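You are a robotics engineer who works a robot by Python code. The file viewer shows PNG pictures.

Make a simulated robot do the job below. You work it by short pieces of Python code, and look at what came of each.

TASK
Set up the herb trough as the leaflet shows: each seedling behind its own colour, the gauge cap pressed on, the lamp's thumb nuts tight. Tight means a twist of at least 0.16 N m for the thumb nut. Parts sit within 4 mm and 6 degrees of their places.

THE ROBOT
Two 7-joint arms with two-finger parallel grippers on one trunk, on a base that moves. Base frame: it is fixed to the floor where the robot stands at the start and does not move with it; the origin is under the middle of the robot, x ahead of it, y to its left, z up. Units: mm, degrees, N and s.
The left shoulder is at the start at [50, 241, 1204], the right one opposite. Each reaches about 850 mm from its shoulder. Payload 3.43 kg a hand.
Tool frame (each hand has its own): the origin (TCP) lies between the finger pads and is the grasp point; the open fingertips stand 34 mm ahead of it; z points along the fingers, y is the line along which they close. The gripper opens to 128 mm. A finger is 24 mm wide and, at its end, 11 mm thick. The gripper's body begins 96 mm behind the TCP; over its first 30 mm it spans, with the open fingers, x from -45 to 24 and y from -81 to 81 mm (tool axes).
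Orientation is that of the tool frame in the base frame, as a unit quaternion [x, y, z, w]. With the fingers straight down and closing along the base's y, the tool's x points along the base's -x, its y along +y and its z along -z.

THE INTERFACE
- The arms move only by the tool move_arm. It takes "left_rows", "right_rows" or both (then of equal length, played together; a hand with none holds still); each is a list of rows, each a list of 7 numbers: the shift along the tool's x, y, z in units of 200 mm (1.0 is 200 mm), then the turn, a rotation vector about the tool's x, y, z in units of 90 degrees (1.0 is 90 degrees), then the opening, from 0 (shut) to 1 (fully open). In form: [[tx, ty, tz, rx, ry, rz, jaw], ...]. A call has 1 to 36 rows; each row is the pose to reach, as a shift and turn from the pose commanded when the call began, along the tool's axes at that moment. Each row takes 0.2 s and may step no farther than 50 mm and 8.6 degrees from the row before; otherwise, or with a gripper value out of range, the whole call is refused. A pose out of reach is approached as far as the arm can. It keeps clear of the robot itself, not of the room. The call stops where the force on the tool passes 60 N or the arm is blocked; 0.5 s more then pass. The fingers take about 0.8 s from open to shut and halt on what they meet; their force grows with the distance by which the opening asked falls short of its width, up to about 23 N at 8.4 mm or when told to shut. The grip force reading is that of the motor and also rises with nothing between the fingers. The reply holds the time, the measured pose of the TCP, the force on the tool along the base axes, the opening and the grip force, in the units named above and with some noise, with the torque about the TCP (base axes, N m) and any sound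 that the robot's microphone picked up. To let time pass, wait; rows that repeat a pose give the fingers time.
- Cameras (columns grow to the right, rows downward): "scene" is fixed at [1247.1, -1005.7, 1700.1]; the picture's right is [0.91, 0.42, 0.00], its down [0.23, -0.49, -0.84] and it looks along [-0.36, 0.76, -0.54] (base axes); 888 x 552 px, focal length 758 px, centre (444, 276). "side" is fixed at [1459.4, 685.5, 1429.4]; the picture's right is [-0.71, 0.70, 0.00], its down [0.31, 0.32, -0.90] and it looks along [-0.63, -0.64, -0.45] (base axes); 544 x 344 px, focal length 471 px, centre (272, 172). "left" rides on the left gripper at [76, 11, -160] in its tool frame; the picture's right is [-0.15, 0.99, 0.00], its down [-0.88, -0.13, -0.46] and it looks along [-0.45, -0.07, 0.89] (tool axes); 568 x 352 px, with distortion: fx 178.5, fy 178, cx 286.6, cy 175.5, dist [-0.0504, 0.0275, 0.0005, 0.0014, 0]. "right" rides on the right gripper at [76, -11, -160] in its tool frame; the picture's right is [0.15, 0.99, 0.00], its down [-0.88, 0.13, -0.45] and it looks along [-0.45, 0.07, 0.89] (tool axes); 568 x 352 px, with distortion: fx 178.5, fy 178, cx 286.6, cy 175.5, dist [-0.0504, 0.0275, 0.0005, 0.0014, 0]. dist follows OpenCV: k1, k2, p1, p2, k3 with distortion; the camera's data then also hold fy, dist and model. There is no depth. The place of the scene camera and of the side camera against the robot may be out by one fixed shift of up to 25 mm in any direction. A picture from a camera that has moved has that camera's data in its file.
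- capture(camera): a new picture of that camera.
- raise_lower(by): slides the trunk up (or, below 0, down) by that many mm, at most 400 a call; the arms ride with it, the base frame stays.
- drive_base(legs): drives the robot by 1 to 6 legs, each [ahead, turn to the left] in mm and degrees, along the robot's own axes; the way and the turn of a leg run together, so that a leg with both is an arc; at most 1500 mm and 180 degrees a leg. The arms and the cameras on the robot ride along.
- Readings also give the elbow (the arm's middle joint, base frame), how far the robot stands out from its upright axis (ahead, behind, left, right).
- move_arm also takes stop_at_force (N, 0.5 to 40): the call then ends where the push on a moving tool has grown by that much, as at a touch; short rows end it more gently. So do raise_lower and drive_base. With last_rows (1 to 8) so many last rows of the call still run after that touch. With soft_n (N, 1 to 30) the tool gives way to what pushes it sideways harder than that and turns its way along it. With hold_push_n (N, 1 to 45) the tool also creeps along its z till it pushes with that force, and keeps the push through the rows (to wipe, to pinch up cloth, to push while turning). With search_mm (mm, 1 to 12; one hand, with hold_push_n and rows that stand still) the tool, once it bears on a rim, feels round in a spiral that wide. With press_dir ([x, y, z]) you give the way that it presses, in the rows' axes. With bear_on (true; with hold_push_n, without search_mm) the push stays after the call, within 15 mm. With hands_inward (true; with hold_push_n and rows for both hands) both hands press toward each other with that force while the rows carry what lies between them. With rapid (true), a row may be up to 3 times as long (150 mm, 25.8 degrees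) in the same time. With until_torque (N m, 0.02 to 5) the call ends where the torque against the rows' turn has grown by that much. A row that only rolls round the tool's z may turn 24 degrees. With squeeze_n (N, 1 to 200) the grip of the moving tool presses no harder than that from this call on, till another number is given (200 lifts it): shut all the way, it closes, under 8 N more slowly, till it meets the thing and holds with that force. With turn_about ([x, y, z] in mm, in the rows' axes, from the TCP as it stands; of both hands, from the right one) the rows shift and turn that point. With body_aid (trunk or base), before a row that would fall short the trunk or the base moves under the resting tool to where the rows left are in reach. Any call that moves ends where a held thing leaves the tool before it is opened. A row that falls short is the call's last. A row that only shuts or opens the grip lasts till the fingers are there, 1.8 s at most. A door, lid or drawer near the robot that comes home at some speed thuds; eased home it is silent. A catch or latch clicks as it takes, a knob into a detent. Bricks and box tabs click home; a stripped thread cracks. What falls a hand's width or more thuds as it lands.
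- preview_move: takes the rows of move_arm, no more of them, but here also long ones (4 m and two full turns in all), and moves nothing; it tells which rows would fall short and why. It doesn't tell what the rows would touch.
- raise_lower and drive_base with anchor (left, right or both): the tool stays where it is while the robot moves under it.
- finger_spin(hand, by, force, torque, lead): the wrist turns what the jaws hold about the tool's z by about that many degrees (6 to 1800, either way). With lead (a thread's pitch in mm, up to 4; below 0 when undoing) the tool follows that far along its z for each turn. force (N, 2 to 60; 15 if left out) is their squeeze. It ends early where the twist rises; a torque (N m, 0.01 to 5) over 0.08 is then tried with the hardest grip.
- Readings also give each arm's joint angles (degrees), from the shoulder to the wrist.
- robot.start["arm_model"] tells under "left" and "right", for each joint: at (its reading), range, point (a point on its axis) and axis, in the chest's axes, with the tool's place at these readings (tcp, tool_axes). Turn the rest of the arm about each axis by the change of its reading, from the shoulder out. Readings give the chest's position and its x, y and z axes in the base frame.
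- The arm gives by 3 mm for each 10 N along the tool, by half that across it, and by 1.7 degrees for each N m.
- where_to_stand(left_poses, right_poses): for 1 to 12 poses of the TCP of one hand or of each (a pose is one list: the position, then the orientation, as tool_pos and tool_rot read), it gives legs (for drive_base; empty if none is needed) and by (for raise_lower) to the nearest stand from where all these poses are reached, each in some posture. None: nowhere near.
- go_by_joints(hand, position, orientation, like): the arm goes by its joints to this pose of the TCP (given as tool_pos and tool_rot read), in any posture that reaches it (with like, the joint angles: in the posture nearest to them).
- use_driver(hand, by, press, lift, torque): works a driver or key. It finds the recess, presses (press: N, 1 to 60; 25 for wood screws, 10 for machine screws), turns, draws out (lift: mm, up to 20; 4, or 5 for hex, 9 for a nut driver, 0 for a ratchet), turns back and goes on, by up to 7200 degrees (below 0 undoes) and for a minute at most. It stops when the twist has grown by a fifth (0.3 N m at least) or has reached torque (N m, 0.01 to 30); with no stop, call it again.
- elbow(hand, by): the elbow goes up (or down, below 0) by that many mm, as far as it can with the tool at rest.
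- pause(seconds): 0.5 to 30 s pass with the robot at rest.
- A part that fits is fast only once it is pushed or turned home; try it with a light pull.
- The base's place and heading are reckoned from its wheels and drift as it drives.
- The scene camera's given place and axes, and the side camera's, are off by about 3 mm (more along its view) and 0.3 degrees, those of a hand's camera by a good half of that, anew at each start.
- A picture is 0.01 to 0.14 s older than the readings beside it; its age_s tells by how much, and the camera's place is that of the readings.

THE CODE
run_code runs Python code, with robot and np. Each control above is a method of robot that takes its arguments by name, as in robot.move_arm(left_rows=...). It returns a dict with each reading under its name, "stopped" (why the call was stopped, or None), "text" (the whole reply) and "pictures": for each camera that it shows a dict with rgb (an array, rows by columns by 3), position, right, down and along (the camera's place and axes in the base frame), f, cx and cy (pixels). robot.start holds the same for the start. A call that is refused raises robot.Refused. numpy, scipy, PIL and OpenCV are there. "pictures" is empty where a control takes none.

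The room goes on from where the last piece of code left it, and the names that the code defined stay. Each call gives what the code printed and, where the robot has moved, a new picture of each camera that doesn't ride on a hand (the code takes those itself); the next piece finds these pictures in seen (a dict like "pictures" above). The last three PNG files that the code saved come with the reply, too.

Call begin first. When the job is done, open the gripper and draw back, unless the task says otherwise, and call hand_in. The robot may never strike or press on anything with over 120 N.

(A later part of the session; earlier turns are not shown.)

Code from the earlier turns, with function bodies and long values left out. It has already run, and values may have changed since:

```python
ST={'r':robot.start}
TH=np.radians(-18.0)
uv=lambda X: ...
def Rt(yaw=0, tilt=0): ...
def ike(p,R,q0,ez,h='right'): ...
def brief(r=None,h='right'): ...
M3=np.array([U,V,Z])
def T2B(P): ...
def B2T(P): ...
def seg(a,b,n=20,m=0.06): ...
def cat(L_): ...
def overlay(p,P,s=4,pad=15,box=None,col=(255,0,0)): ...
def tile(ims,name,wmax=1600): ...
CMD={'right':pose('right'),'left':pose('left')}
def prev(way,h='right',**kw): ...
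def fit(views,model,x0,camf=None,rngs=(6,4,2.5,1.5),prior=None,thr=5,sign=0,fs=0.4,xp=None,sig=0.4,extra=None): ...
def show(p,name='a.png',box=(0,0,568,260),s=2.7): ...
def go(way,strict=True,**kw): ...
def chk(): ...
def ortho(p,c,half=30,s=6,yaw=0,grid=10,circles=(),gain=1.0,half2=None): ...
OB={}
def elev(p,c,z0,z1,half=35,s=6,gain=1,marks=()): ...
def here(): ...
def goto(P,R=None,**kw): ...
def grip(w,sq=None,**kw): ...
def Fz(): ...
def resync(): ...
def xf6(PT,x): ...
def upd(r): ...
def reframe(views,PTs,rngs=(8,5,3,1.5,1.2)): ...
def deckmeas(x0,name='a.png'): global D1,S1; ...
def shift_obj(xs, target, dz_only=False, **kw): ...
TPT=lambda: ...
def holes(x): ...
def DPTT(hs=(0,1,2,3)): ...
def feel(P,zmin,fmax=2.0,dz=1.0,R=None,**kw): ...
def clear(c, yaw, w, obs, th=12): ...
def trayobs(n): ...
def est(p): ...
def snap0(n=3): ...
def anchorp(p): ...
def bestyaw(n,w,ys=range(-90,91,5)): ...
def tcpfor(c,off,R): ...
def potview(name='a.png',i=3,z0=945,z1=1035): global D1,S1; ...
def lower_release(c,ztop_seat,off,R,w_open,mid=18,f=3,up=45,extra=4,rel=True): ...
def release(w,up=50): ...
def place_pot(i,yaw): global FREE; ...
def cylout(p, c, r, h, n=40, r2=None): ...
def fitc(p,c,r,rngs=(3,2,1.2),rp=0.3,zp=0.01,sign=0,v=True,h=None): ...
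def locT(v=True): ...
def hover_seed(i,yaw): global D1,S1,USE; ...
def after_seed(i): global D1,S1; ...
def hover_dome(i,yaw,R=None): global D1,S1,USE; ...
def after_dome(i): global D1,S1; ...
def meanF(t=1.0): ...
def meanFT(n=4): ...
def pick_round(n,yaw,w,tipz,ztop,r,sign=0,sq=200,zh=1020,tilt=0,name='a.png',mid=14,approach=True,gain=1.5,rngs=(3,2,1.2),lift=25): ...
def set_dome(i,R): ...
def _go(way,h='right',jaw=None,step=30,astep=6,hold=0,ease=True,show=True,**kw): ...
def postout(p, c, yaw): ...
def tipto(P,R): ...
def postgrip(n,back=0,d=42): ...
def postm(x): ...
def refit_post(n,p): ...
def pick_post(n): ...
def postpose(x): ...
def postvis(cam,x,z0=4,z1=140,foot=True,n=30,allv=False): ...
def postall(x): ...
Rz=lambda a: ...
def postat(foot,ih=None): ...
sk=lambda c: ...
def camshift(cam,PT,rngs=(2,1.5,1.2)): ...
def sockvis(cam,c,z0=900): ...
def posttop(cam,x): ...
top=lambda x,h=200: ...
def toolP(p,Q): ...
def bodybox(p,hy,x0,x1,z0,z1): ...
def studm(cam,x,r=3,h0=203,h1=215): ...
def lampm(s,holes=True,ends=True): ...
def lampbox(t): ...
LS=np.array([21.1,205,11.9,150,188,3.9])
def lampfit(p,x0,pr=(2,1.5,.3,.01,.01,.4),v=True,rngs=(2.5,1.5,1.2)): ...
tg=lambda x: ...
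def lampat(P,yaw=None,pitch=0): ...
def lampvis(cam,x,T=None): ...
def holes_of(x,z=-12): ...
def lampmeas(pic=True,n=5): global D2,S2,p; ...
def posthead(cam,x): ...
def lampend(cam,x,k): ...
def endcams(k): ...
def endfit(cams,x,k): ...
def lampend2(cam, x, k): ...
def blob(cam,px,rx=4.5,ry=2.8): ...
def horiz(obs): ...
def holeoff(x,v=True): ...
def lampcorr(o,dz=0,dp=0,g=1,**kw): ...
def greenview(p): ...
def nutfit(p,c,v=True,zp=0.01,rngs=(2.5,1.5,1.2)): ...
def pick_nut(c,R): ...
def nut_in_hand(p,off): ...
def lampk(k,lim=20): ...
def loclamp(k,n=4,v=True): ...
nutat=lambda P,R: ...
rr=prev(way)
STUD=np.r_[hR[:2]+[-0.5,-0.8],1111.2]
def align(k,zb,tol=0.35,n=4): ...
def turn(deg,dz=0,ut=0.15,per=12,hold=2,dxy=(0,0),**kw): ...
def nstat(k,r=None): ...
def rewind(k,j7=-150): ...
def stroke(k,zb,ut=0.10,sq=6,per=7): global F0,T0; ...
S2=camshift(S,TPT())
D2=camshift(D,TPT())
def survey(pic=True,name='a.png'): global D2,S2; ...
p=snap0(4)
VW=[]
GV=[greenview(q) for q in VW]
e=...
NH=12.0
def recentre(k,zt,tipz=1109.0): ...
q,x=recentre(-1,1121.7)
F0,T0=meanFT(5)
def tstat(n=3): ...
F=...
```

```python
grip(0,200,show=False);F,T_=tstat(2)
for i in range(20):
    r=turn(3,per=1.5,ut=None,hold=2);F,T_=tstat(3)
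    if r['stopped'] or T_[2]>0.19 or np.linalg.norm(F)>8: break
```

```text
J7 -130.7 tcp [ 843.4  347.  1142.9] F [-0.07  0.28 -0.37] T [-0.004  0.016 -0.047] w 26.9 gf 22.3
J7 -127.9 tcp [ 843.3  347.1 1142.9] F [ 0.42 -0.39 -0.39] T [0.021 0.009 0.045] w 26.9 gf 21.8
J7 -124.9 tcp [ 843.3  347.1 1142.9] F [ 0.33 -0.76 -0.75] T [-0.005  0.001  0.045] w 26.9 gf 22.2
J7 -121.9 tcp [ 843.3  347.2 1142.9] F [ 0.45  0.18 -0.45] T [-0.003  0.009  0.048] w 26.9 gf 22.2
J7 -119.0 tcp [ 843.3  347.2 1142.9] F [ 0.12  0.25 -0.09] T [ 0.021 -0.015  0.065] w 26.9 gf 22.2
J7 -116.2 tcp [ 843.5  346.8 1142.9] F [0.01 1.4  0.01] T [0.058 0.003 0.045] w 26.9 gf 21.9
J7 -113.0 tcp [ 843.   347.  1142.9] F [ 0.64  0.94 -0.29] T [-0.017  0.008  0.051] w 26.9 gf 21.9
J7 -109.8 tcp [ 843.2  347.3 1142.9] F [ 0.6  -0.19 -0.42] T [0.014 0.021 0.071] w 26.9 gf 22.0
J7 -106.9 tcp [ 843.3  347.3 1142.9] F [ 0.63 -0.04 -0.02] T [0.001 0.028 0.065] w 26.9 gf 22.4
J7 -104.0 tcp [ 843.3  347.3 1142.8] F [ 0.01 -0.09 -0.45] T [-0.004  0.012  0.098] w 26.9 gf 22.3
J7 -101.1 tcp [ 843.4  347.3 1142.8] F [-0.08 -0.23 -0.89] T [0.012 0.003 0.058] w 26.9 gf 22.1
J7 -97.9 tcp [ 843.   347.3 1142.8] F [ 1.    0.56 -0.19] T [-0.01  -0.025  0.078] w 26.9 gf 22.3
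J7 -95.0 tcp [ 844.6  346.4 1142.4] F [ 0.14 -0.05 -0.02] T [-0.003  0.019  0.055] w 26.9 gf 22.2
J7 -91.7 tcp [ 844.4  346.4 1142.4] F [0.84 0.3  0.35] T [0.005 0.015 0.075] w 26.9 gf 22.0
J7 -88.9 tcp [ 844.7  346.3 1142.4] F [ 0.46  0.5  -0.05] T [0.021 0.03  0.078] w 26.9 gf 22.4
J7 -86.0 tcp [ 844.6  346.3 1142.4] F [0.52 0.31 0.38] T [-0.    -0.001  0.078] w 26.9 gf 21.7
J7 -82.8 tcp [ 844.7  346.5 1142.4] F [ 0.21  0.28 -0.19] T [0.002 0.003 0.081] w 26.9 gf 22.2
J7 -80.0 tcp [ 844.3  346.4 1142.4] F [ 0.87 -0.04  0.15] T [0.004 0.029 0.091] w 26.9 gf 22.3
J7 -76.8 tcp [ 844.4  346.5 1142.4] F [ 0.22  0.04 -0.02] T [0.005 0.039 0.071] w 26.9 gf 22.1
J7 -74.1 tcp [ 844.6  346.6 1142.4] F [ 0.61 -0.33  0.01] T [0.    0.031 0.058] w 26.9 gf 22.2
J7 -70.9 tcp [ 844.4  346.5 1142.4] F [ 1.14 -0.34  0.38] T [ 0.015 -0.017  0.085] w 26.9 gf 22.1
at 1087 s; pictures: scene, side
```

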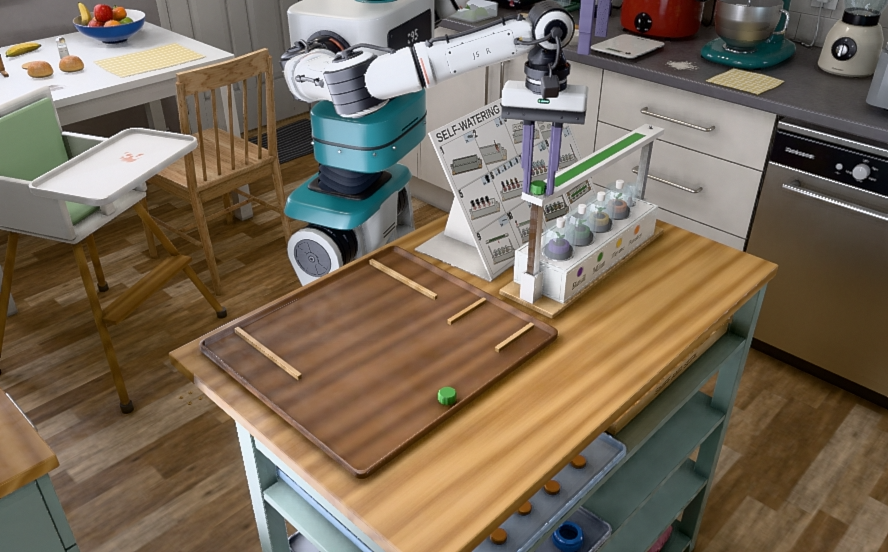

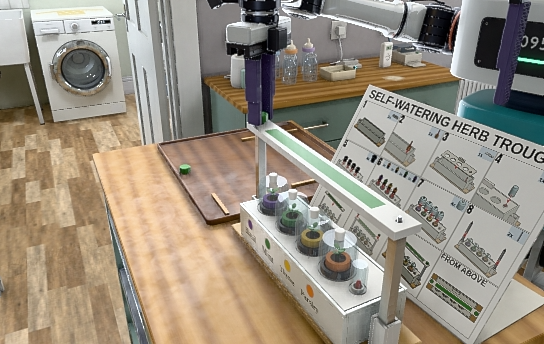

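```python
pA=snap0(3);ims=[overlay(pA,np.array([[845.7,346,1121]]),12,24)]
for i in range(12):
    r=turn(10,dz=0.02,per=2.5,ut=0.3,hold=0);t1=(B2T(r['right_torque'])-T0)[2];print('end',round(t1,3),end=' ');F,T_=tstat(3)
    if r['stopped'] or T_[2]>0.19 or np.linalg.norm(F)>8: break
pB=snap0(3);ims.append(overlay(pB,np.array([[845.7,346,1121]]),12,24));tile(ims,'a.png')
```

```text
end 0.238 J7 -60.7 tcp [ 844.1  346.3 1142.4] F [1.88 0.66 0.65] T [ 0.014 -0.059  0.095] w 26.9 gf 22.0
end 0.068 J7 -50.8 tcp [ 844.2  346.2 1142.5] F [ 1.36  2.1  -0.22] T [ 0.058 -0.011  0.101] w 26.9 gf 21.9
end 0.238 J7 -40.9 tcp [ 844.2  346.2 1142.6] F [ 0.68  1.13 -0.09] T [ 0.061 -0.02   0.125] w 26.9 gf 21.8
end 0.318 J7 -31.3 tcp [ 844.6  346.7 1142.3] F [-0.07  1.31 -1.02] T [0.023 0.059 0.115] w 26.9 gf 21.7
end 0.358 J7 -21.0 tcp [ 844.3  346.8 1142.3] F [ 0.79  0.78 -1.75] T [-0.     0.045  0.118] w 26.9 gf 22.5
   > stopped in row 4 (right hand): the torque grew by the amount asked; the commanded pose is now the measured one
end 0.008 J7 -11.9 tcp [ 844.1  346.6 1142.1] F [ 0.46 -0.3  -0.15] T [0.    0.02  0.055] w 26.9 gf 21.9
at 1108 s; pictures: scene, side, a.png
```

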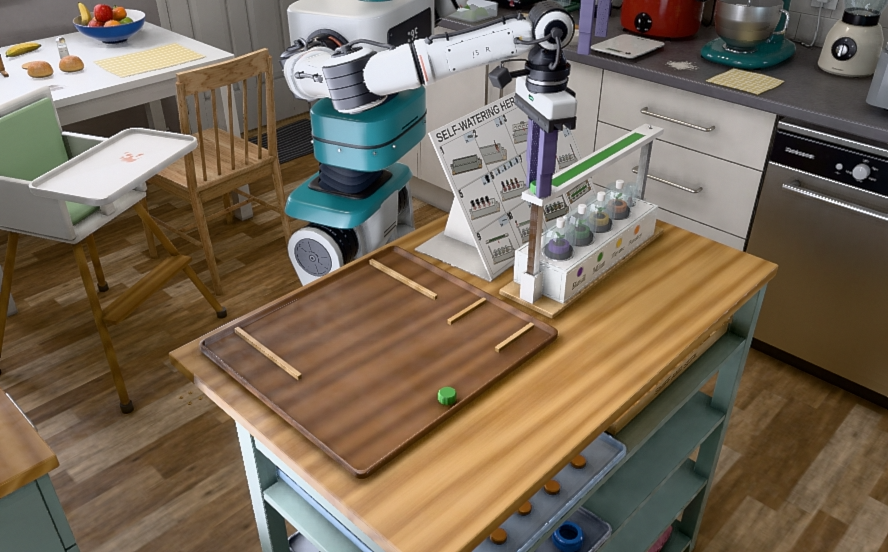

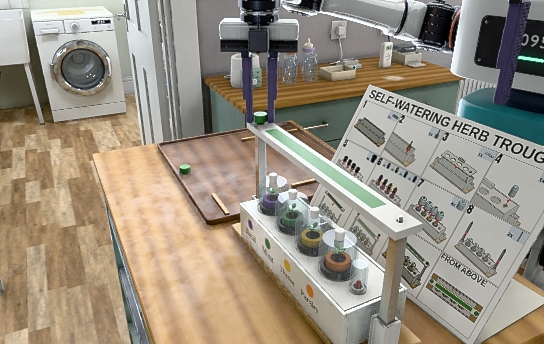

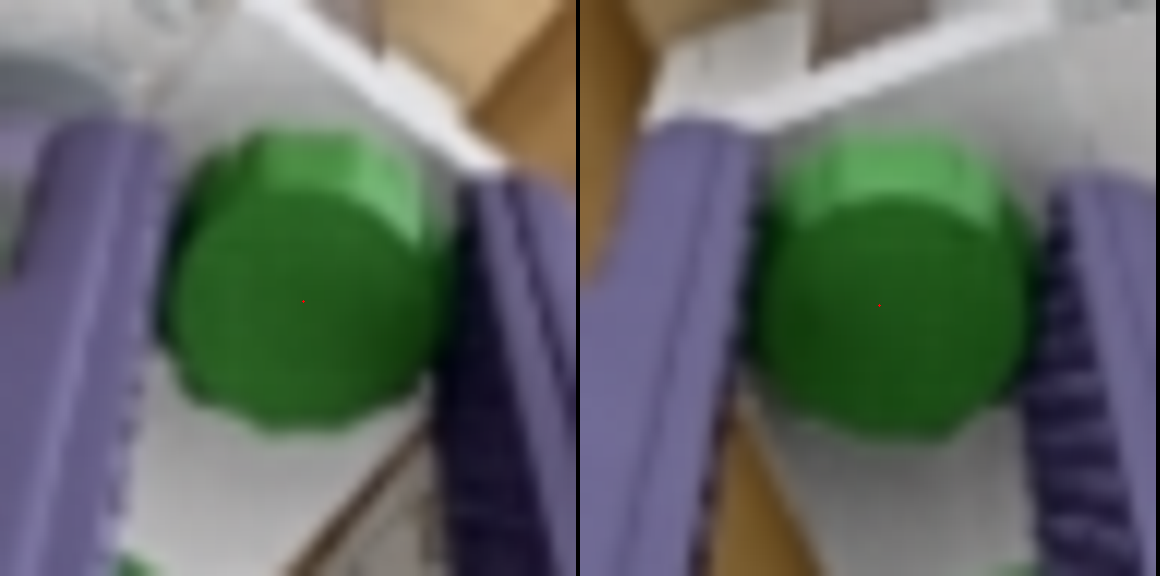

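```python
def series(n):
    for i in range(n):
        r=upd(robot.pause(seconds=0.5));print((r['time_s'],round((B2T(r['right_torque'])-T0)[2],3),r['right_joint angles'][6]),end=' ')
        if 'heard' in r['text']: print(r['text'])
    print()
series(3)
r=turn(2,per=1,ut=None,hold=0);print('end',r['time_s'],round((B2T(r['right_torque'])-T0)[2],3),r['right_joint angles'][6])
series(10)
print(r['text'])
```

```text
(1108.2, np.float64(0.048), -11.9) (1108.8, np.float64(0.048), -11.9) (1109.3, np.float64(0.008), -11.9) 
end 1109.9 0.348 -10.5
(1110.4, np.float64(0.208), -10.2) (1110.9, np.float64(0.168), -10.0) (1111.4, np.float64(0.128), -10.0) (1111.9, np.float64(0.128), -10.0) (1112.4, np.float64(0.118), -10.0) (1112.9, np.float64(0.098), -10.0) (1113.4, np.float64(0.078), -10.0) (1113.9, np.float64(0.118), -10.0) (1114.5, np.float64(0.118), -10.0) (1115.0, np.float64(0.058), -10.0) 
time_s: 1109.9
left_tool_pos: [861.3, 535.5, 1258.8]
left_tool_rot: [-0.016, 1.0, 0.0, 0.0]
left_ft_force: [0.2, 0.6, -0.1]
left_torque: [0.02, -0.01, 0.01]
left_grip_width: 128.1
left_gripper_force: 0.0
left_joint angles: [119.9, 23.2, -87.8, 69.1, -68.1, 112.3, -129.2]
left_elbow: [663.9, 729.0, 1373.4]
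right_tool_pos: [914.4, 75.3, 1143.4]
right_tool_rot: [-0.365, 0.931, -0.002, 0.001]
right_ft_force: [1.3, -0.6, -0.1]
right_torque: [-0.02, -0.05, 0.36]
right_grip_width: 26.9
right_gripper_force: 22.0
right_joint angles: [109.0, 45.3, -92.4, 74.8, 99.9, -104.1, -10.5]
right_elbow: [658.1, -62.0, 1304.0]
right joints allow a turn about the tool's z of: [180.0, -160.0]
trunk travel left (down, up): [-399.0, 2.0]
robot x, y, heading: [374.2, 378.2, 1.9]
stands out: [591.0, 280.0, 409.0, 509.0]
chest position: [374.2, 376.9, 1228.1]
chest axes: [[0.9995, 0.0318, -0.0004], [-0.0318, 0.9995, 0.0002], [0.0004, -0.0002, 1.0]]
at 1115 s; pictures: scene, side
```

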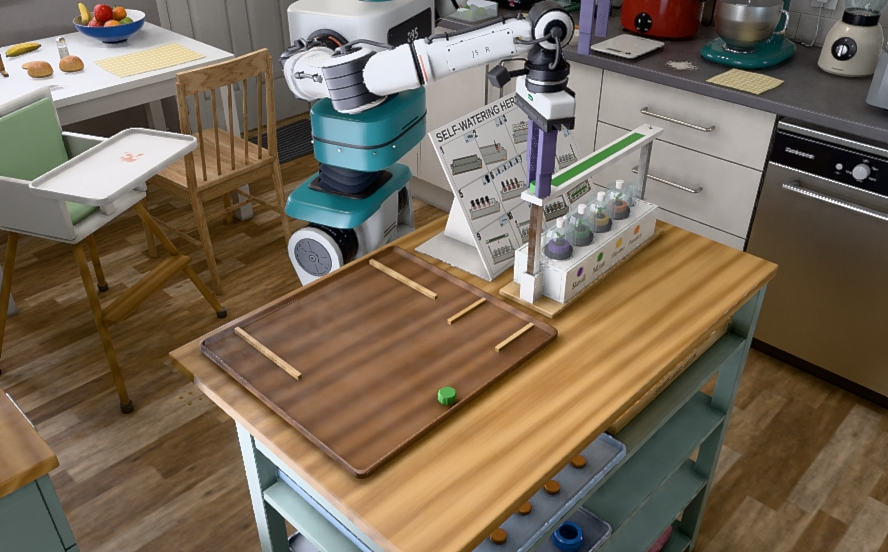

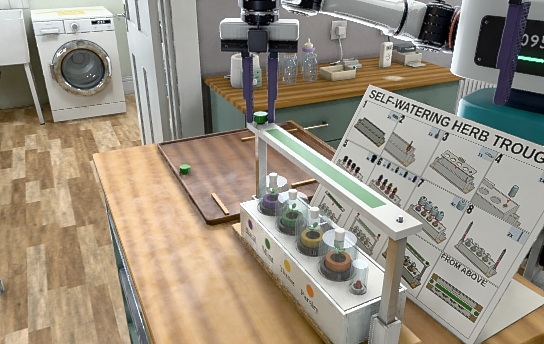

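```python
grip(44,200);upd(robot.pause(seconds=1.0))
goto(here()+[0,0,40],step=8,hold=2)
o,x=survey()
```

```text
t=1116.3 uvz=[ 844.9  346.2 1143.3] yaw=59.0 z=[ 0.002 -0.003 -1.   ] F=[0.1 0.3 0.7] T=[0.   0.   0.01] w=43.5 gf=0.0 el=[ 638.  142. 1301.] q=[ 109.   45.  -92.   75.  100. -104.  -10.] chz=1227.7 stop=None
t=1119.2 uvz=[ 844.1  348.2 1182.3] yaw=59.2 z=[ 0.004 -0.002 -1.   ] F=[-0.3  0.6 -0.1] T=[-0.02  0.02  0.01] w=43.5 gf=0.0 el=[ 640.  150. 1318.] q=[ 112.   43.  -91.   70.  100. -109.  -11.] chz=1227.7 stop=None
camshift [-0.49  0.17] [(106, 0.14)]
camshift [-0.19  0.14] [(100, 0.1)]
R [845.78 346.29 893.2    0.16  -0.07   1.79] top [ 845.55  345.7  1099.2 ] [(58, 0.34), (54, 0.12)]
L [836.1  722.83 893.2    0.    -0.2    1.37] top [ 835.37  722.81 1099.2 ] [(58, 0.21), (53, 0.4)]
lamp [ 840.55  534.1  1104.26    0.05    0.04    1.31] [(204, 0.4), (201, 0.3)]
hole -1 [844.85 347.1 ]
hole 1 [836.98 723.11]
at 1119 s; pictures: scene, side, a.png
```

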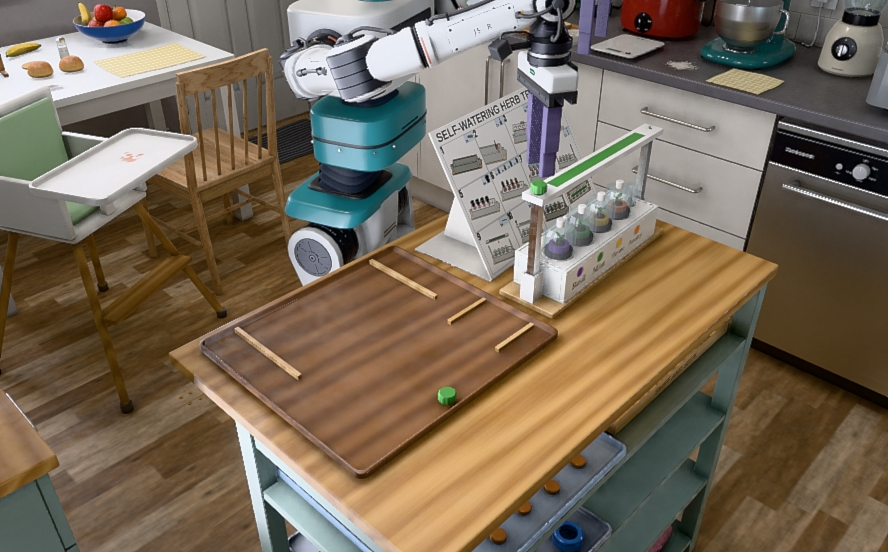

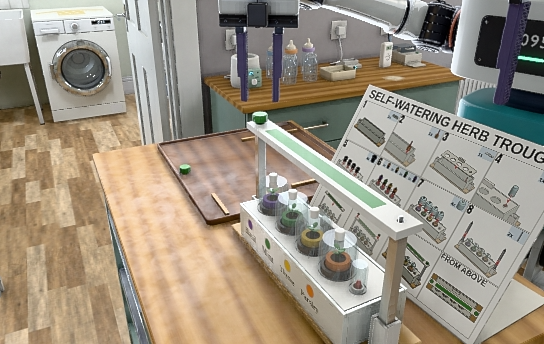

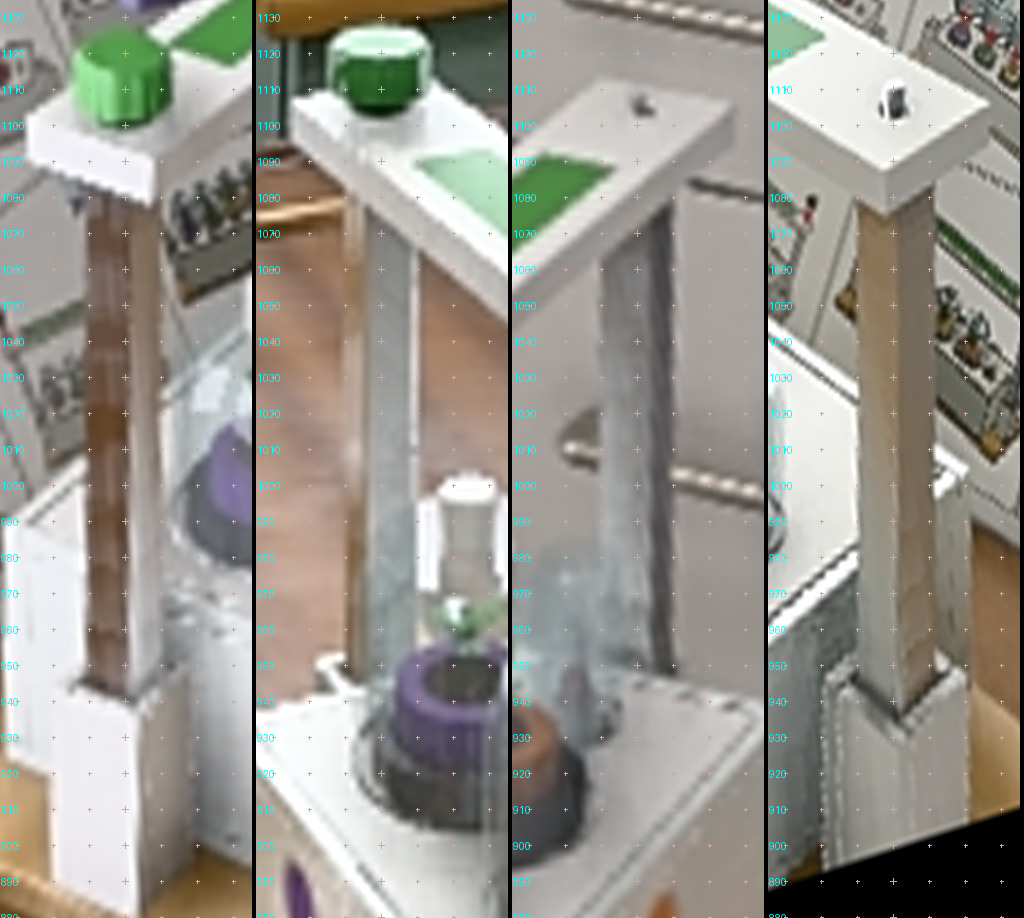

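```python
LAMP=np.r_[840.9,535.1,1105.2,0,0,1.22]
way=[(T2B((830,200,1185)),Rt(20,0)),(T2B((720,20,1120)),Rt(-10,0)),(T2B((660,-50,1080)),Rt(-26,0))]
rr=prev(way);assert 'every row' in rr['text']
go(way,step=25,hold=1)
print(ST['r']['robot x, y, heading'],uv(ST['r']['left_tool_pos']),uv(ST['r']['left_elbow']))
r=upd(robot.drive_base(legs=[[0,26]]));brief();print(r['robot x, y, heading'],uv(r['left_tool_pos']),uv(r['left_elbow']))
resync();print(here())
```

```text
right hand would fall short: row 17, 18, 19, 20, 21, 22, 23, 24, 25 (row 17: joint 1, 3, 6 at its end (1 is at the shoulder); short by 8.0 mm and 1.0 degrees; another posture of the arm reaches the last pose; with body_aid the robot looks for a place from which the rows are in reach)
Traceback (most recent call last):
  File "code148", line 3, in <module>
    rr=prev(way);assert 'every row' in rr['text']
                        ^^^^^^^^^^^^^^^^^^^^^^^^^
AssertionError
at 1119 s; pictures: scene, side
```

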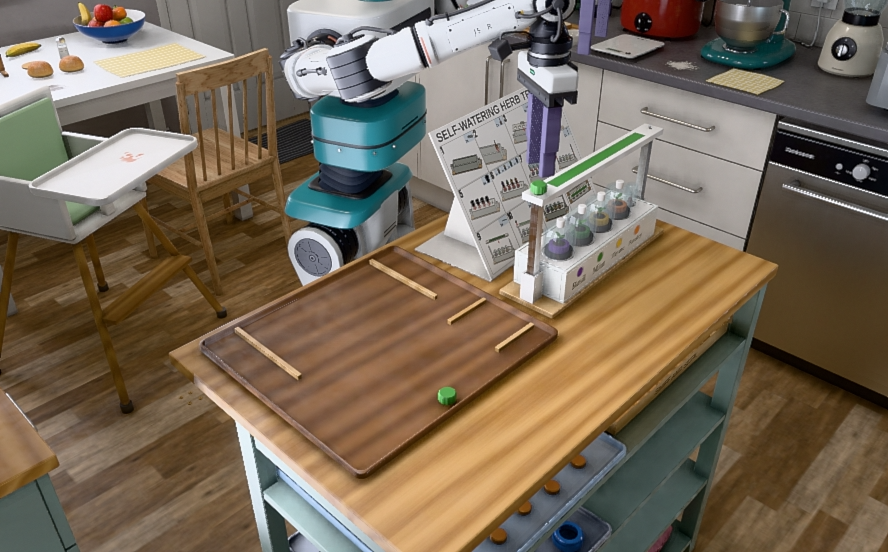

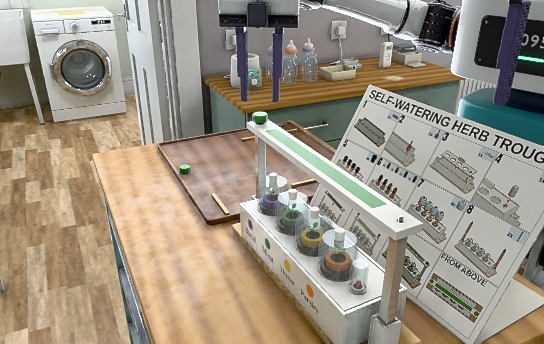

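```python
way=[(T2B((845,230,1180)),Rt(30,0)),(T2B((800,100,1070)),Rt(0,0)),(T2B((670,-50,1020)),Rt(-26,0))]
rr=prev(way);assert 'every row' in rr['text']
go(way,step=25,hold=1)
print(ST['r']['robot x, y, heading'],uv(ST['r']['left_tool_pos']),uv(ST['r']['left_elbow']))
r=upd(robot.drive_base(legs=[[0,26]]));brief();print(r['robot x, y, heading'],uv(r['left_tool_pos']),uv(r['left_elbow']))
resync();print(here())
```

```text
every row is in reach
t=1125.5 uvz=[ 670.8  -50.5 1022.4] yaw=-25.9 z=[ 0.     0.004 -1.   ] F=[0.  0.3 0.9] T=[-0.01 -0.    0.02] w=43.5 gf=0.0 el=[ 377.  -46. 1193.] q=[ 108.  111.  -94.   96.   85. -103.   29.] chz=1222.4 stop=None
[np.float64(374.6015891916048), np.float64(378.93030896015887), np.float64(1.0757008425421193)] [ 657.9  770.3 1258.5] [ 414.7  897.7 1374.3]
t=1127.3 uvz=[ 852.5  179.9 1022.2] yaw=-0.9 z=[-0.002  0.002 -1.   ] F=[0.4 0.  0.3] T=[ 0.02 -0.    0.01] w=43.5 gf=0.1 el=[ 585.   63. 1194.] q=[ 108.  111.  -94.   96.   85. -103.   29.] chz=1222.4 stop=None
[np.float64(372.78163473545567), np.float64(377.5563490708087), np.float64(26.07570084254212)] [ 493.1  918.6 1259.1] [ 220.1  932.8 1371. ]
[ 852.51971614  179.85249613 1022.1646417 ]
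at 1127 s; pictures: scene, side
```

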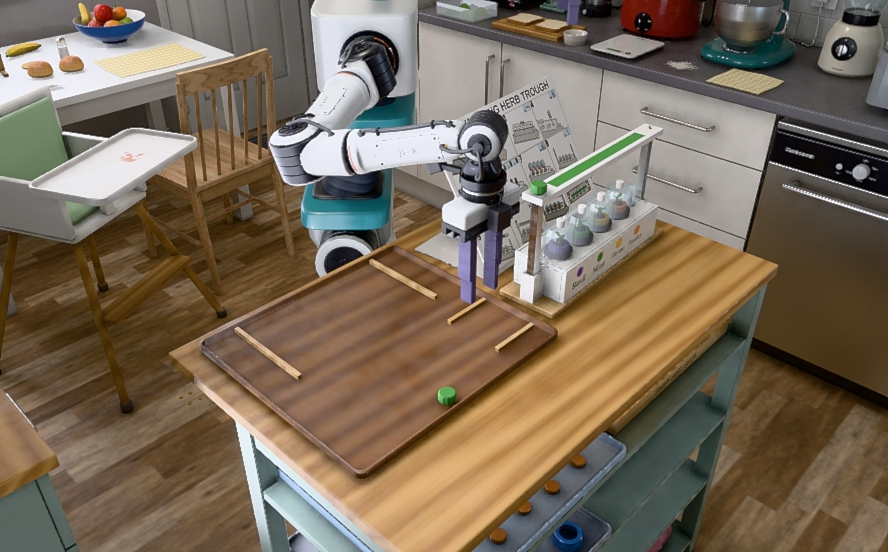

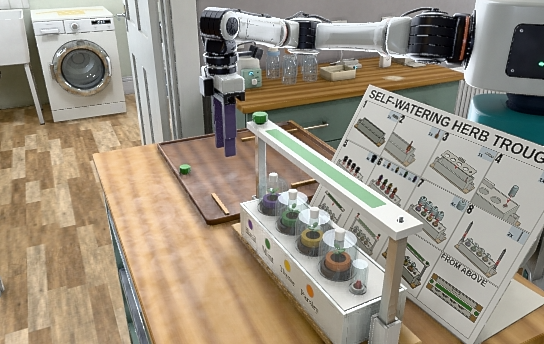

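```python
way=[(T2B((890,200,1110)),Rt(0,5)),(T2B((915,240,1185)),Rt(0,8))]
rr=prev(way);assert 'every row' in rr['text']
go(way,step=25,hold=1)
if uv(ST['r']['right_elbow'])[2]<1300: upd(robot.elbow(hand='right',by=float(1315-uv(ST['r']['right_elbow'])[2])));brief()
RV_=[]
for P_ in((915,400,1185),(915,560,1185)):
    rr=prev([(T2B(P_),Rt(0,8))]);assert 'every row' in rr['text']
    goto(P_,Rt(0,8),step=25,hold=2);chk();RV_.append(snap0(4))
PTL=xf6(lampm(LS,holes=False),LAMP)
tile([overlay(v_,np.vstack([PTL[0],TPT()[0]]),3,10) for v_ in RV_],'a.png')
```

```text
every row is in reach
t=1130.4 uvz=[ 914.8  241.  1185. ] yaw=-0.1 z=[ 0.135  0.002 -0.991] F=[ 0.8 -0.1  0.6] T=[ 0.01  0.01 -0.02] w=43.5 gf=0.0 el=[ 658.  116. 1262.] q=[  26.   97.    4.   80.   87. -114.   31.] chz=1222.0 stop=None
t=1131.3 uvz=[ 914.6  241.  1184.9] yaw=-0.1 z=[ 0.14  -0.005 -0.99 ] F=[-0.   0.1  0.2] T=[ 0.01 -0.03  0.  ] w=43.5 gf=0.1 el=[ 634.  109. 1314.] q=[  24.  108.   -8.   81.   99. -103.   31.] chz=1221.9 stop=None
every row is in reach
t=1134.3 uvz=[ 914.7  400.9 1184.8] yaw=-0.1 z=[ 0.142 -0.003 -0.99 ] F=[-0.2  0.2  0.1] T=[ 0.01  0.06 -0.02] w=43.5 gf=0.0 el=[ 669.  195. 1385.] q=[-14. 123.  17.  83. 116. -88.  47.] chz=1224.2 stop=None
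every row is in reach
t=1136.5 uvz=[ 914.5  561.3 1184.8] yaw=-0.2 z=[ 0.14  -0.003 -0.99 ] F=[ 0.3  0.2 -0.7] T=[-0.04  0.03 -0.04] w=43.5 gf=0.0 el=[ 705.  324. 1393.] q=[-43. 140.  42.  67. 119. -89.  56.] chz=1224.5 stop=None
at 1137 s; pictures: scene, side, a.png
```

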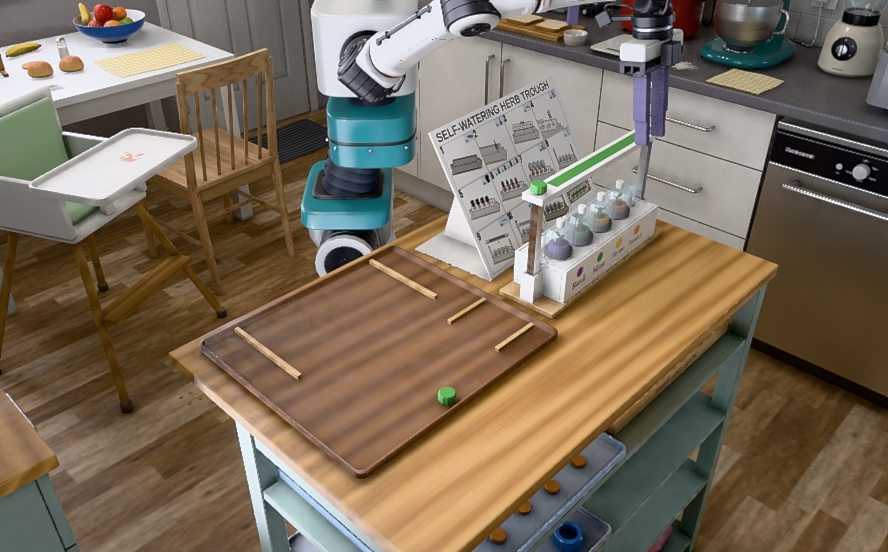

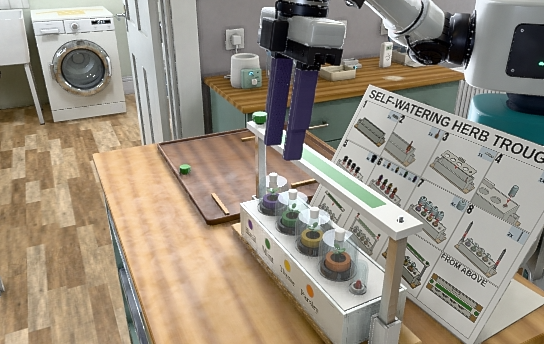

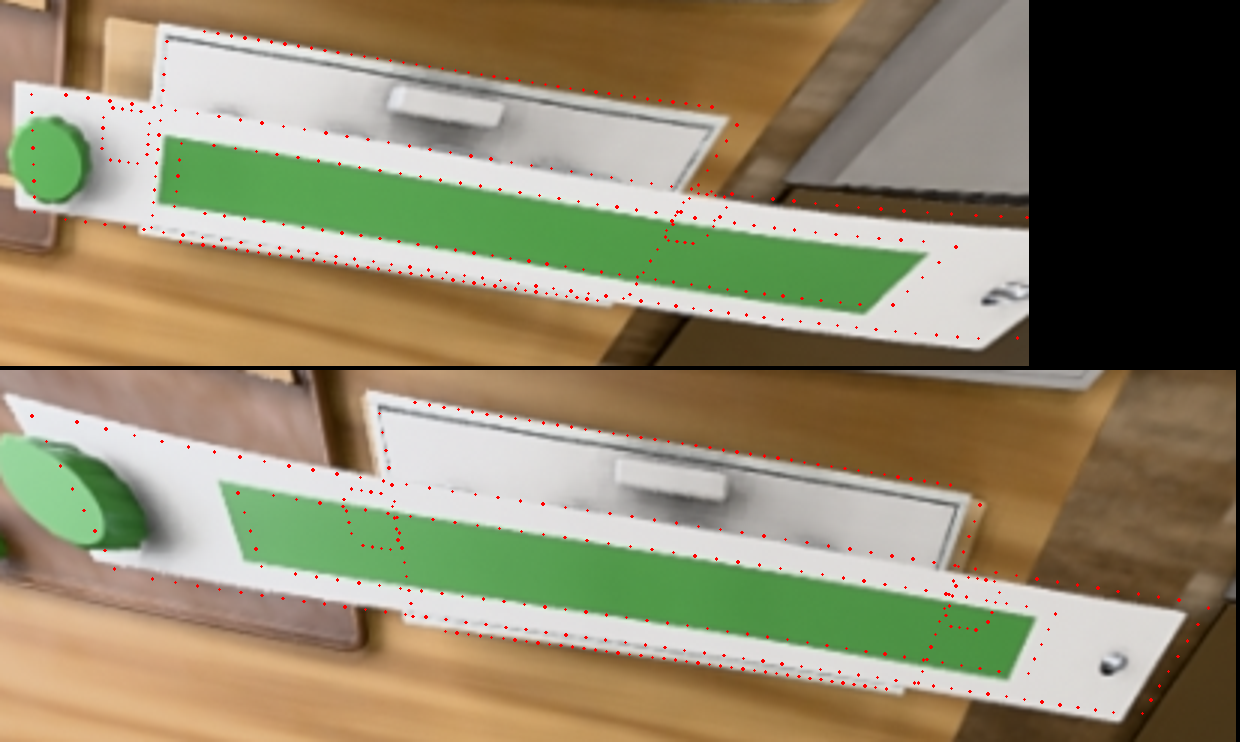

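```python
ends=xf6(cat([seg([-LS[2],k*LS[3],.2],[LS[2],k*LS[3],.2],14,.1) for k in(-1,1)]+[seg([-LS[0],k*LS[1],0],[LS[0],k*LS[1],0],14,.1) for k in(-1,1)]),LAMP)
PT_=cat([PTL,ends])
RV2=reframe(RV_,[PT_]*2,rngs=(10,7,4,2,1.5,1.2))
tile([overlay(v_,np.vstack([PT_[0],TPT()[0]]),3,10) for v_ in RV2],'a.png')
print(here())
hL=holes_of(LAMP,0)[1]
rr=prev([(T2B((hL[0],hL[1]-20,1180)),Rt(0,0)),(T2B((hL[0],hL[1],1143)),Rt(0,0))])
q0=np.array(ST['r']['right_joint angles'],float)
for qs in (q0,np.array([100,30,-90,60,100,-100,40.])):
  for ez in (40,80,120):
    q,err,el=ike(T2B((hL[0],hL[1],1143)),Rt(0,0),qs,ez);print(q.round(),round(err,2),el.round())
```

```text
reframe [4.34 4.05 0.33 0.91] [(214, 0.41), (230, 0.26)]
[ 913.59709534  567.4140697  1185.3298778 ]
right hand would fall short: row 6, 7, 8, 9, 10 (row 6: joint 1, 2 at its end (1 is at the shoulder); short by 13.0 mm and 1.0 degrees; another posture of the arm reaches the last pose; with body_aid the robot looks for a place from which the rows are in reach)
[-63. 144.  71.  70. 110. -87.  76.] 36.98 [ 730.  384. 1338.]
[-63. 144.  71.  70. 110. -87.  76.] 36.98 [ 730.  384. 1338.]
[-63. 144.  71.  70. 110. -87.  76.] 36.98 [ 730.  384. 1338.]
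[  97.   23.  -70.   49.   79. -112.   70.] 0.02 [ 722.  467. 1270.]
[ 106.   24.  -91.   48.   97. -104.   70.] 0.0 [ 720.  456. 1305.]
[ 116.   22. -116.   48.  118.  -95.   67.] 0.0 [ 705.  455. 1345.]
at 1137 s; pictures: scene, side, a.png
```

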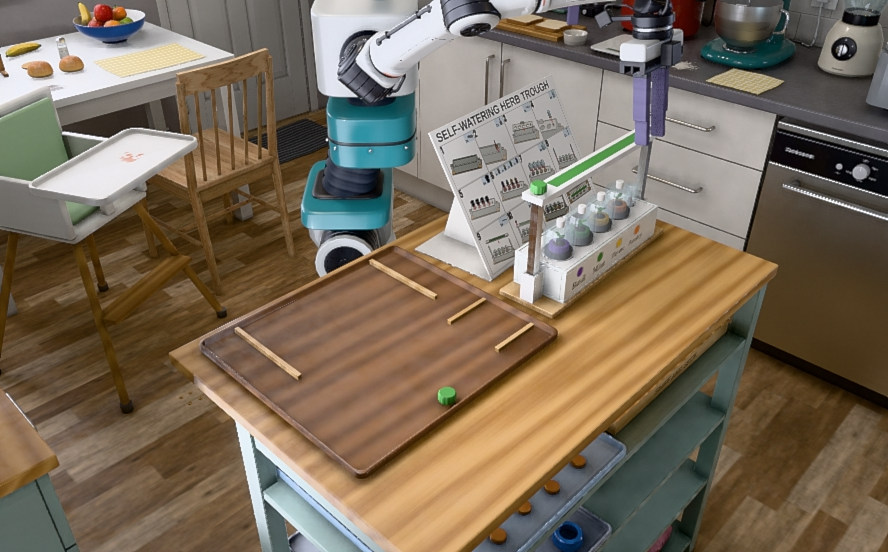

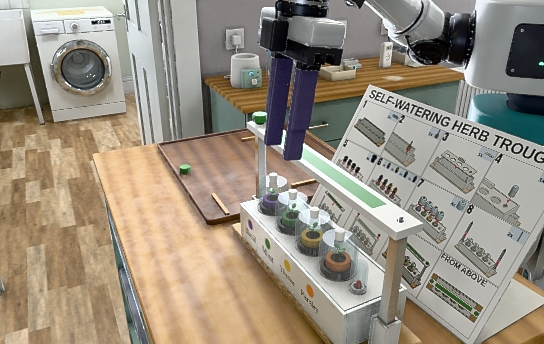

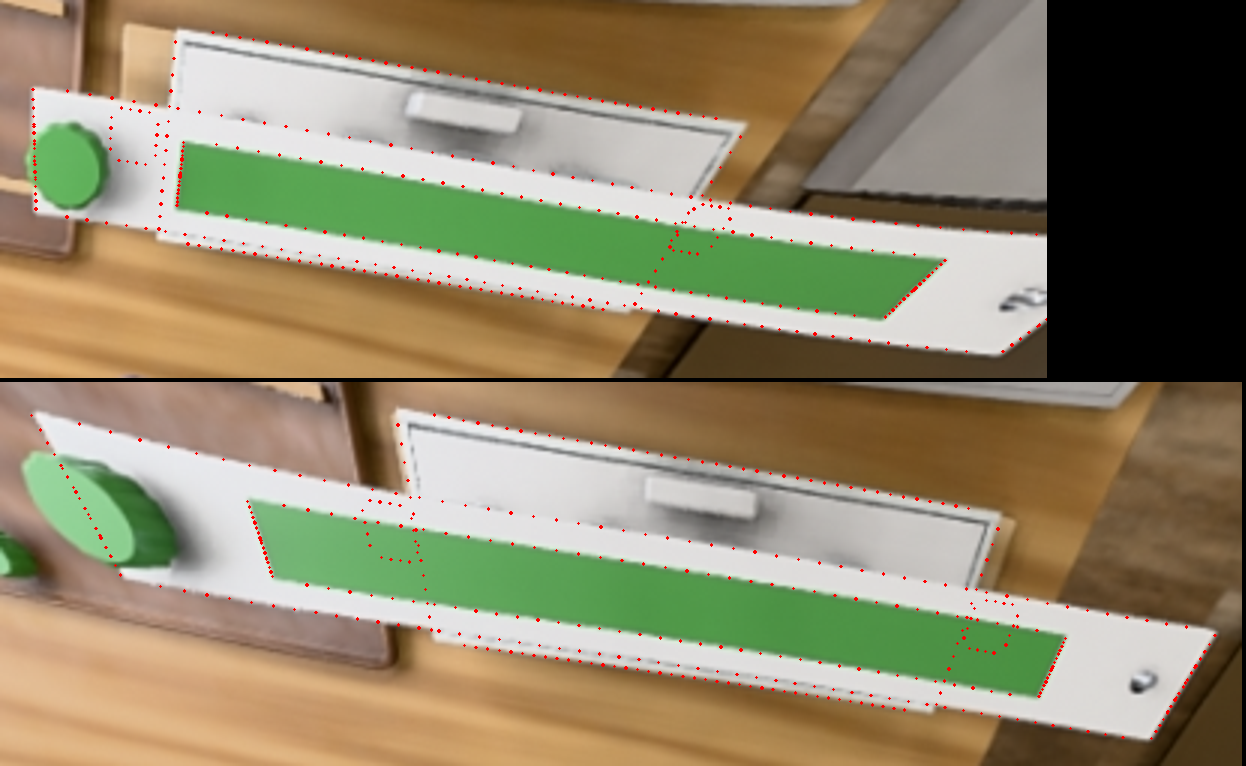

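```python
way=[(T2B((915,400,1190)),Rt(0,8)),(T2B((915,230,1190)),Rt(0,8)),(T2B((880,120,1080)),Rt(0,0))]
rr=prev(way);assert 'every row' in rr['text']
go(way,step=25,hold=1)
q0=np.array(ST['r']['right_joint angles'],float)
for P_ in((880,120,1080),(860,60,1060),(900,48,1000)):
  for ez in (0,40,80):
    q,err,el=ike(T2B(P_),Rt(0,0),np.array([108,100,-94,90,85,-100,20.]),ez);print(P_,q.round(),round(err,2),el.round())
```

```text
every row is in reach
t=1142.4 uvz=[ 879.4  120.5 1080.5] yaw=0.0 z=[ 0.005  0.005 -1.   ] F=[0.  0.  0.8] T=[-0.   -0.03  0.  ] w=43.5 gf=0.0 el=[ 584.   70. 1307.] q=[ 54. 116. -58.  80. 105. -91.  13.] chz=1224.9 stop=None
(880, 120, 1080) [  94.  109.  -75.   80.   85. -108.   15.] 0.0 [ 599.   65. 1225.]
(880, 120, 1080) [ 71. 112. -64.  80.  95. -99.  15.] 0.0 [ 589.   63. 1265.]
(880, 120, 1080) [ 53. 116. -58.  80. 105. -91.  13.] 0.0 [ 584.   69. 1305.]
(860, 60, 1060) [  92.  115.  -77.   77.   86. -104.    6.] 0.0 [ 568.   50. 1225.]
(860, 60, 1060) [ 74. 117. -72.  77.  96. -96.   6.] 0.0 [ 561.   50. 1265.]
(860, 60, 1060) [ 58. 120. -69.  77. 106. -87.   4.] 0.0 [ 559.   58. 1305.]
(900, 48, 1000) [ 91. 109. -88.  64.  89. -92.   0.] 0.0 [ 600.   66. 1225.]
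(900, 48, 1000) [ 65. 110. -78.  64. 102. -84.  -0.] 0.0 [ 602.   70. 1265.]
(900, 48, 1000) [ 41. 112. -70.  64. 117. -75.  -4.] 0.0 [ 610.   84. 1305.]
at 1142 s; pictures: scene, side
```

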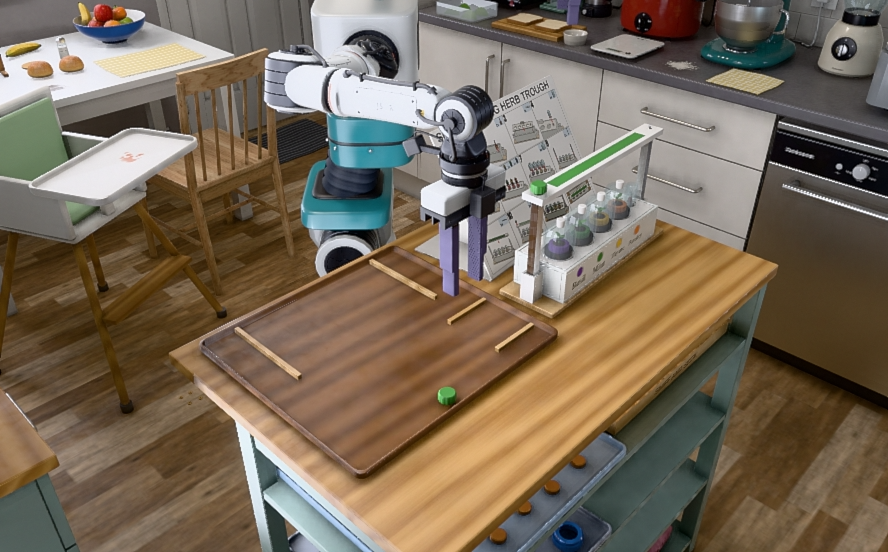

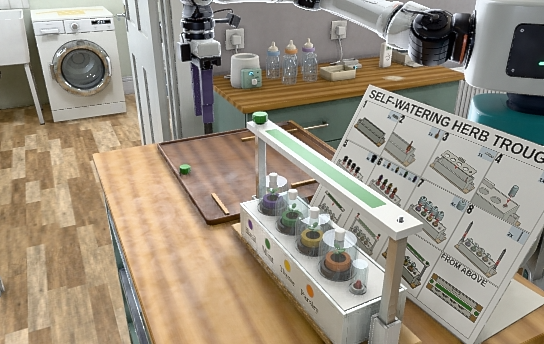

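```python
n2=np.array(OB['nut2']);RN=Rt(-1,0)
goto((n2[0],n2[1],990),RN,step=20,hold=1,jaw=46/128)
r=upd(robot.elbow(hand='right',by=float(1222-uv(ST['r']['right_elbow'])[2])));brief();resync();CMD['right']=(CMD['right'][0],RN)
goto((n2[0],n2[1],975),RN,hold=2,show=False)
p,x=pick_nut(np.r_[n2[:2],900.8],RN)
tile([overlay(p,cylout(p,x[:3],x[3],NH)[0],12,14),ortho(p,x[:3],25,12,circles=(13.6,))],'a.png')
```

```text
t=1144.6 uvz=[913.4  48.7 990. ] yaw=-0.9 z=[-0.002 -0.    -1.   ] F=[-0.4  0.3  0.1] T=[-0.02  0.02  0.04] w=45.7 gf=0.0 el=[ 617.   81. 1273.] q=[ 55. 107. -73.  60. 108. -80.  -2.] chz=1224.9 stop=None
t=1146.1 uvz=[913.3  48.8 990.1] yaw=-0.9 z=[ 0.  0. -1.] F=[-0.3  0.   0.3] T=[ 0.    0.   -0.01] w=45.7 gf=0.1 el=[ 614.   74. 1222.] q=[ 91. 106. -90.  60.  89. -91.  -0.] chz=1224.7 stop=None
nut [914.51  47.11 900.8   13.47] [(40, 0.08)]
nut [915.42  47.32 900.8   13.45] [(40, 0.11)]
t=1150.1 uvz=[914.1  47.7 923.1] yaw=-0.8 z=[-0.002  0.002 -1.   ] F=[-0.3 -0.2  0. ] T=[0.02 0.02 0.  ] w=45.7 gf=0.0 el=[ 626.   82. 1220.] q=[  89.  104. -104.   57.   98.  -78.   -2.] chz=1224.6 stop=None
nut [914.73  47.94 900.8   13.39] [(40, 0.13)]
err [ 0.4  -0.16  0.06]
at 1150 s; pictures: scene, side, a.png
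```

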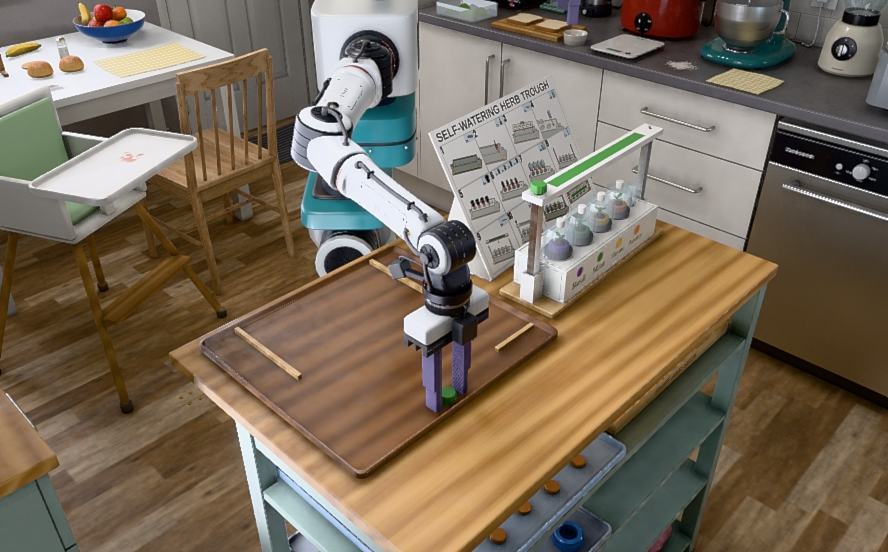

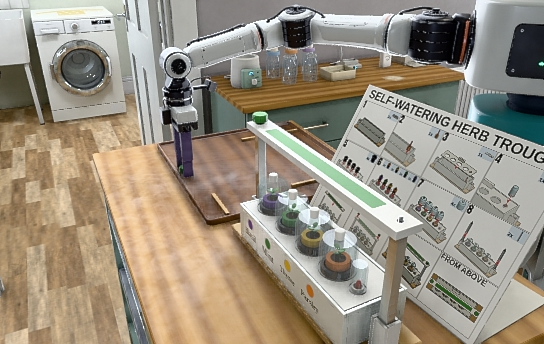

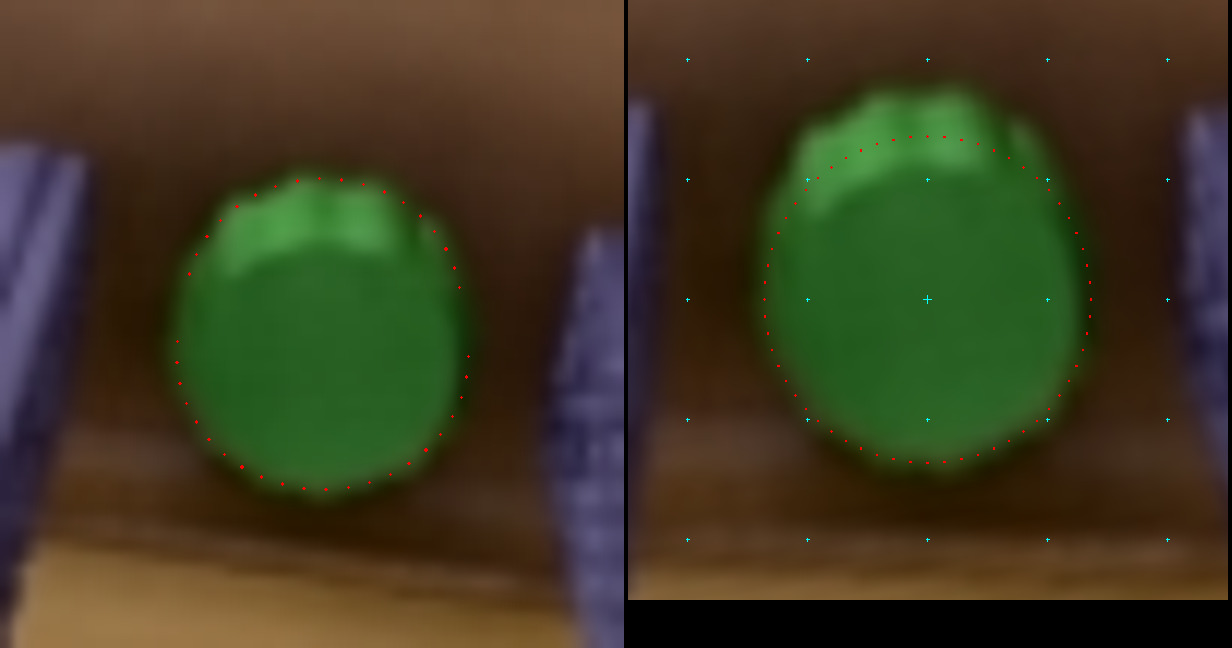

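```python
off0=(M3@p['tR']).T@(x[:3]-B2T(p['tp']));print('before grip',off0.round(2))
grip(0,200);goto(here()+[0,0,40],step=8,hold=1)
p=snap0();o,x=nut_in_hand(p,off0)
q=np.array(ST['r']['right_joint angles'],float)
for P_,R_ in(((930,150,1020),Rt(0,0)),((950,220,1040),Rt(0,0)),((975,270,1060),Rt(0,0)),((990,300,1070),Rt(0,0)),((990,310,1180),Rt(0,10)),((960,400,1185),Rt(0,10))):
    q,err,el=ike(T2B(P_),R_,q,0);print(P_,q.round(),round(err,2),el.round())
```

```text
before grip [-0.41 -0.17 22.14]
t=1151.3 uvz=[914.1  47.4 923. ] yaw=-0.9 z=[-0.002 -0.    -1.   ] F=[ 0.2 -0.6  0.8] T=[ 0.03 -0.02  0.02] w=27.1 gf=22.7 el=[ 621.   79. 1218.] q=[  89.  104. -104.   57.   98.  -78.   -2.] chz=1224.6 stop=None
t=1153.1 uvz=[914.   47.7 963.8] yaw=-0.9 z=[ 0.  0. -1.] F=[ 0.5 -0.7 -0.2] T=[ 0.   -0.04  0.  ] w=27.1 gf=23.2 el=[ 618.   76. 1220.] q=[ 89. 105. -94.  58.  93. -86.  -1.] chz=1220.1 stop=None
in hand [-0.27  0.03 22.14] 13.09
(930, 150, 1020) [ 93. 100. -85.  71.  87. -97.  15.] 0.0 [ 637.   93. 1220.]
(950, 220, 1040) [ 111.   92.  -99.   70.   85. -101.   23.] 0.0 [ 671.  124. 1220.]
(975, 270, 1060) [  82.   82.  -65.   63.   81. -105.   25.] 0.0 [ 704.  165. 1220.]
(990, 300, 1070) [  85.   75.  -63.   58.   77. -108.   25.] 0.0 [ 721.  196. 1220.]
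(990, 310, 1180) [ 113.   75.  -81.   63.   75. -112.   29.] 0.17 [ 716.  192. 1262.]
(960, 400, 1185) [ 113.   69.  -84.   72.   81. -112.   44.] 0.21 [ 727.  219. 1272.]
at 1153 s; pictures: scene, side
```

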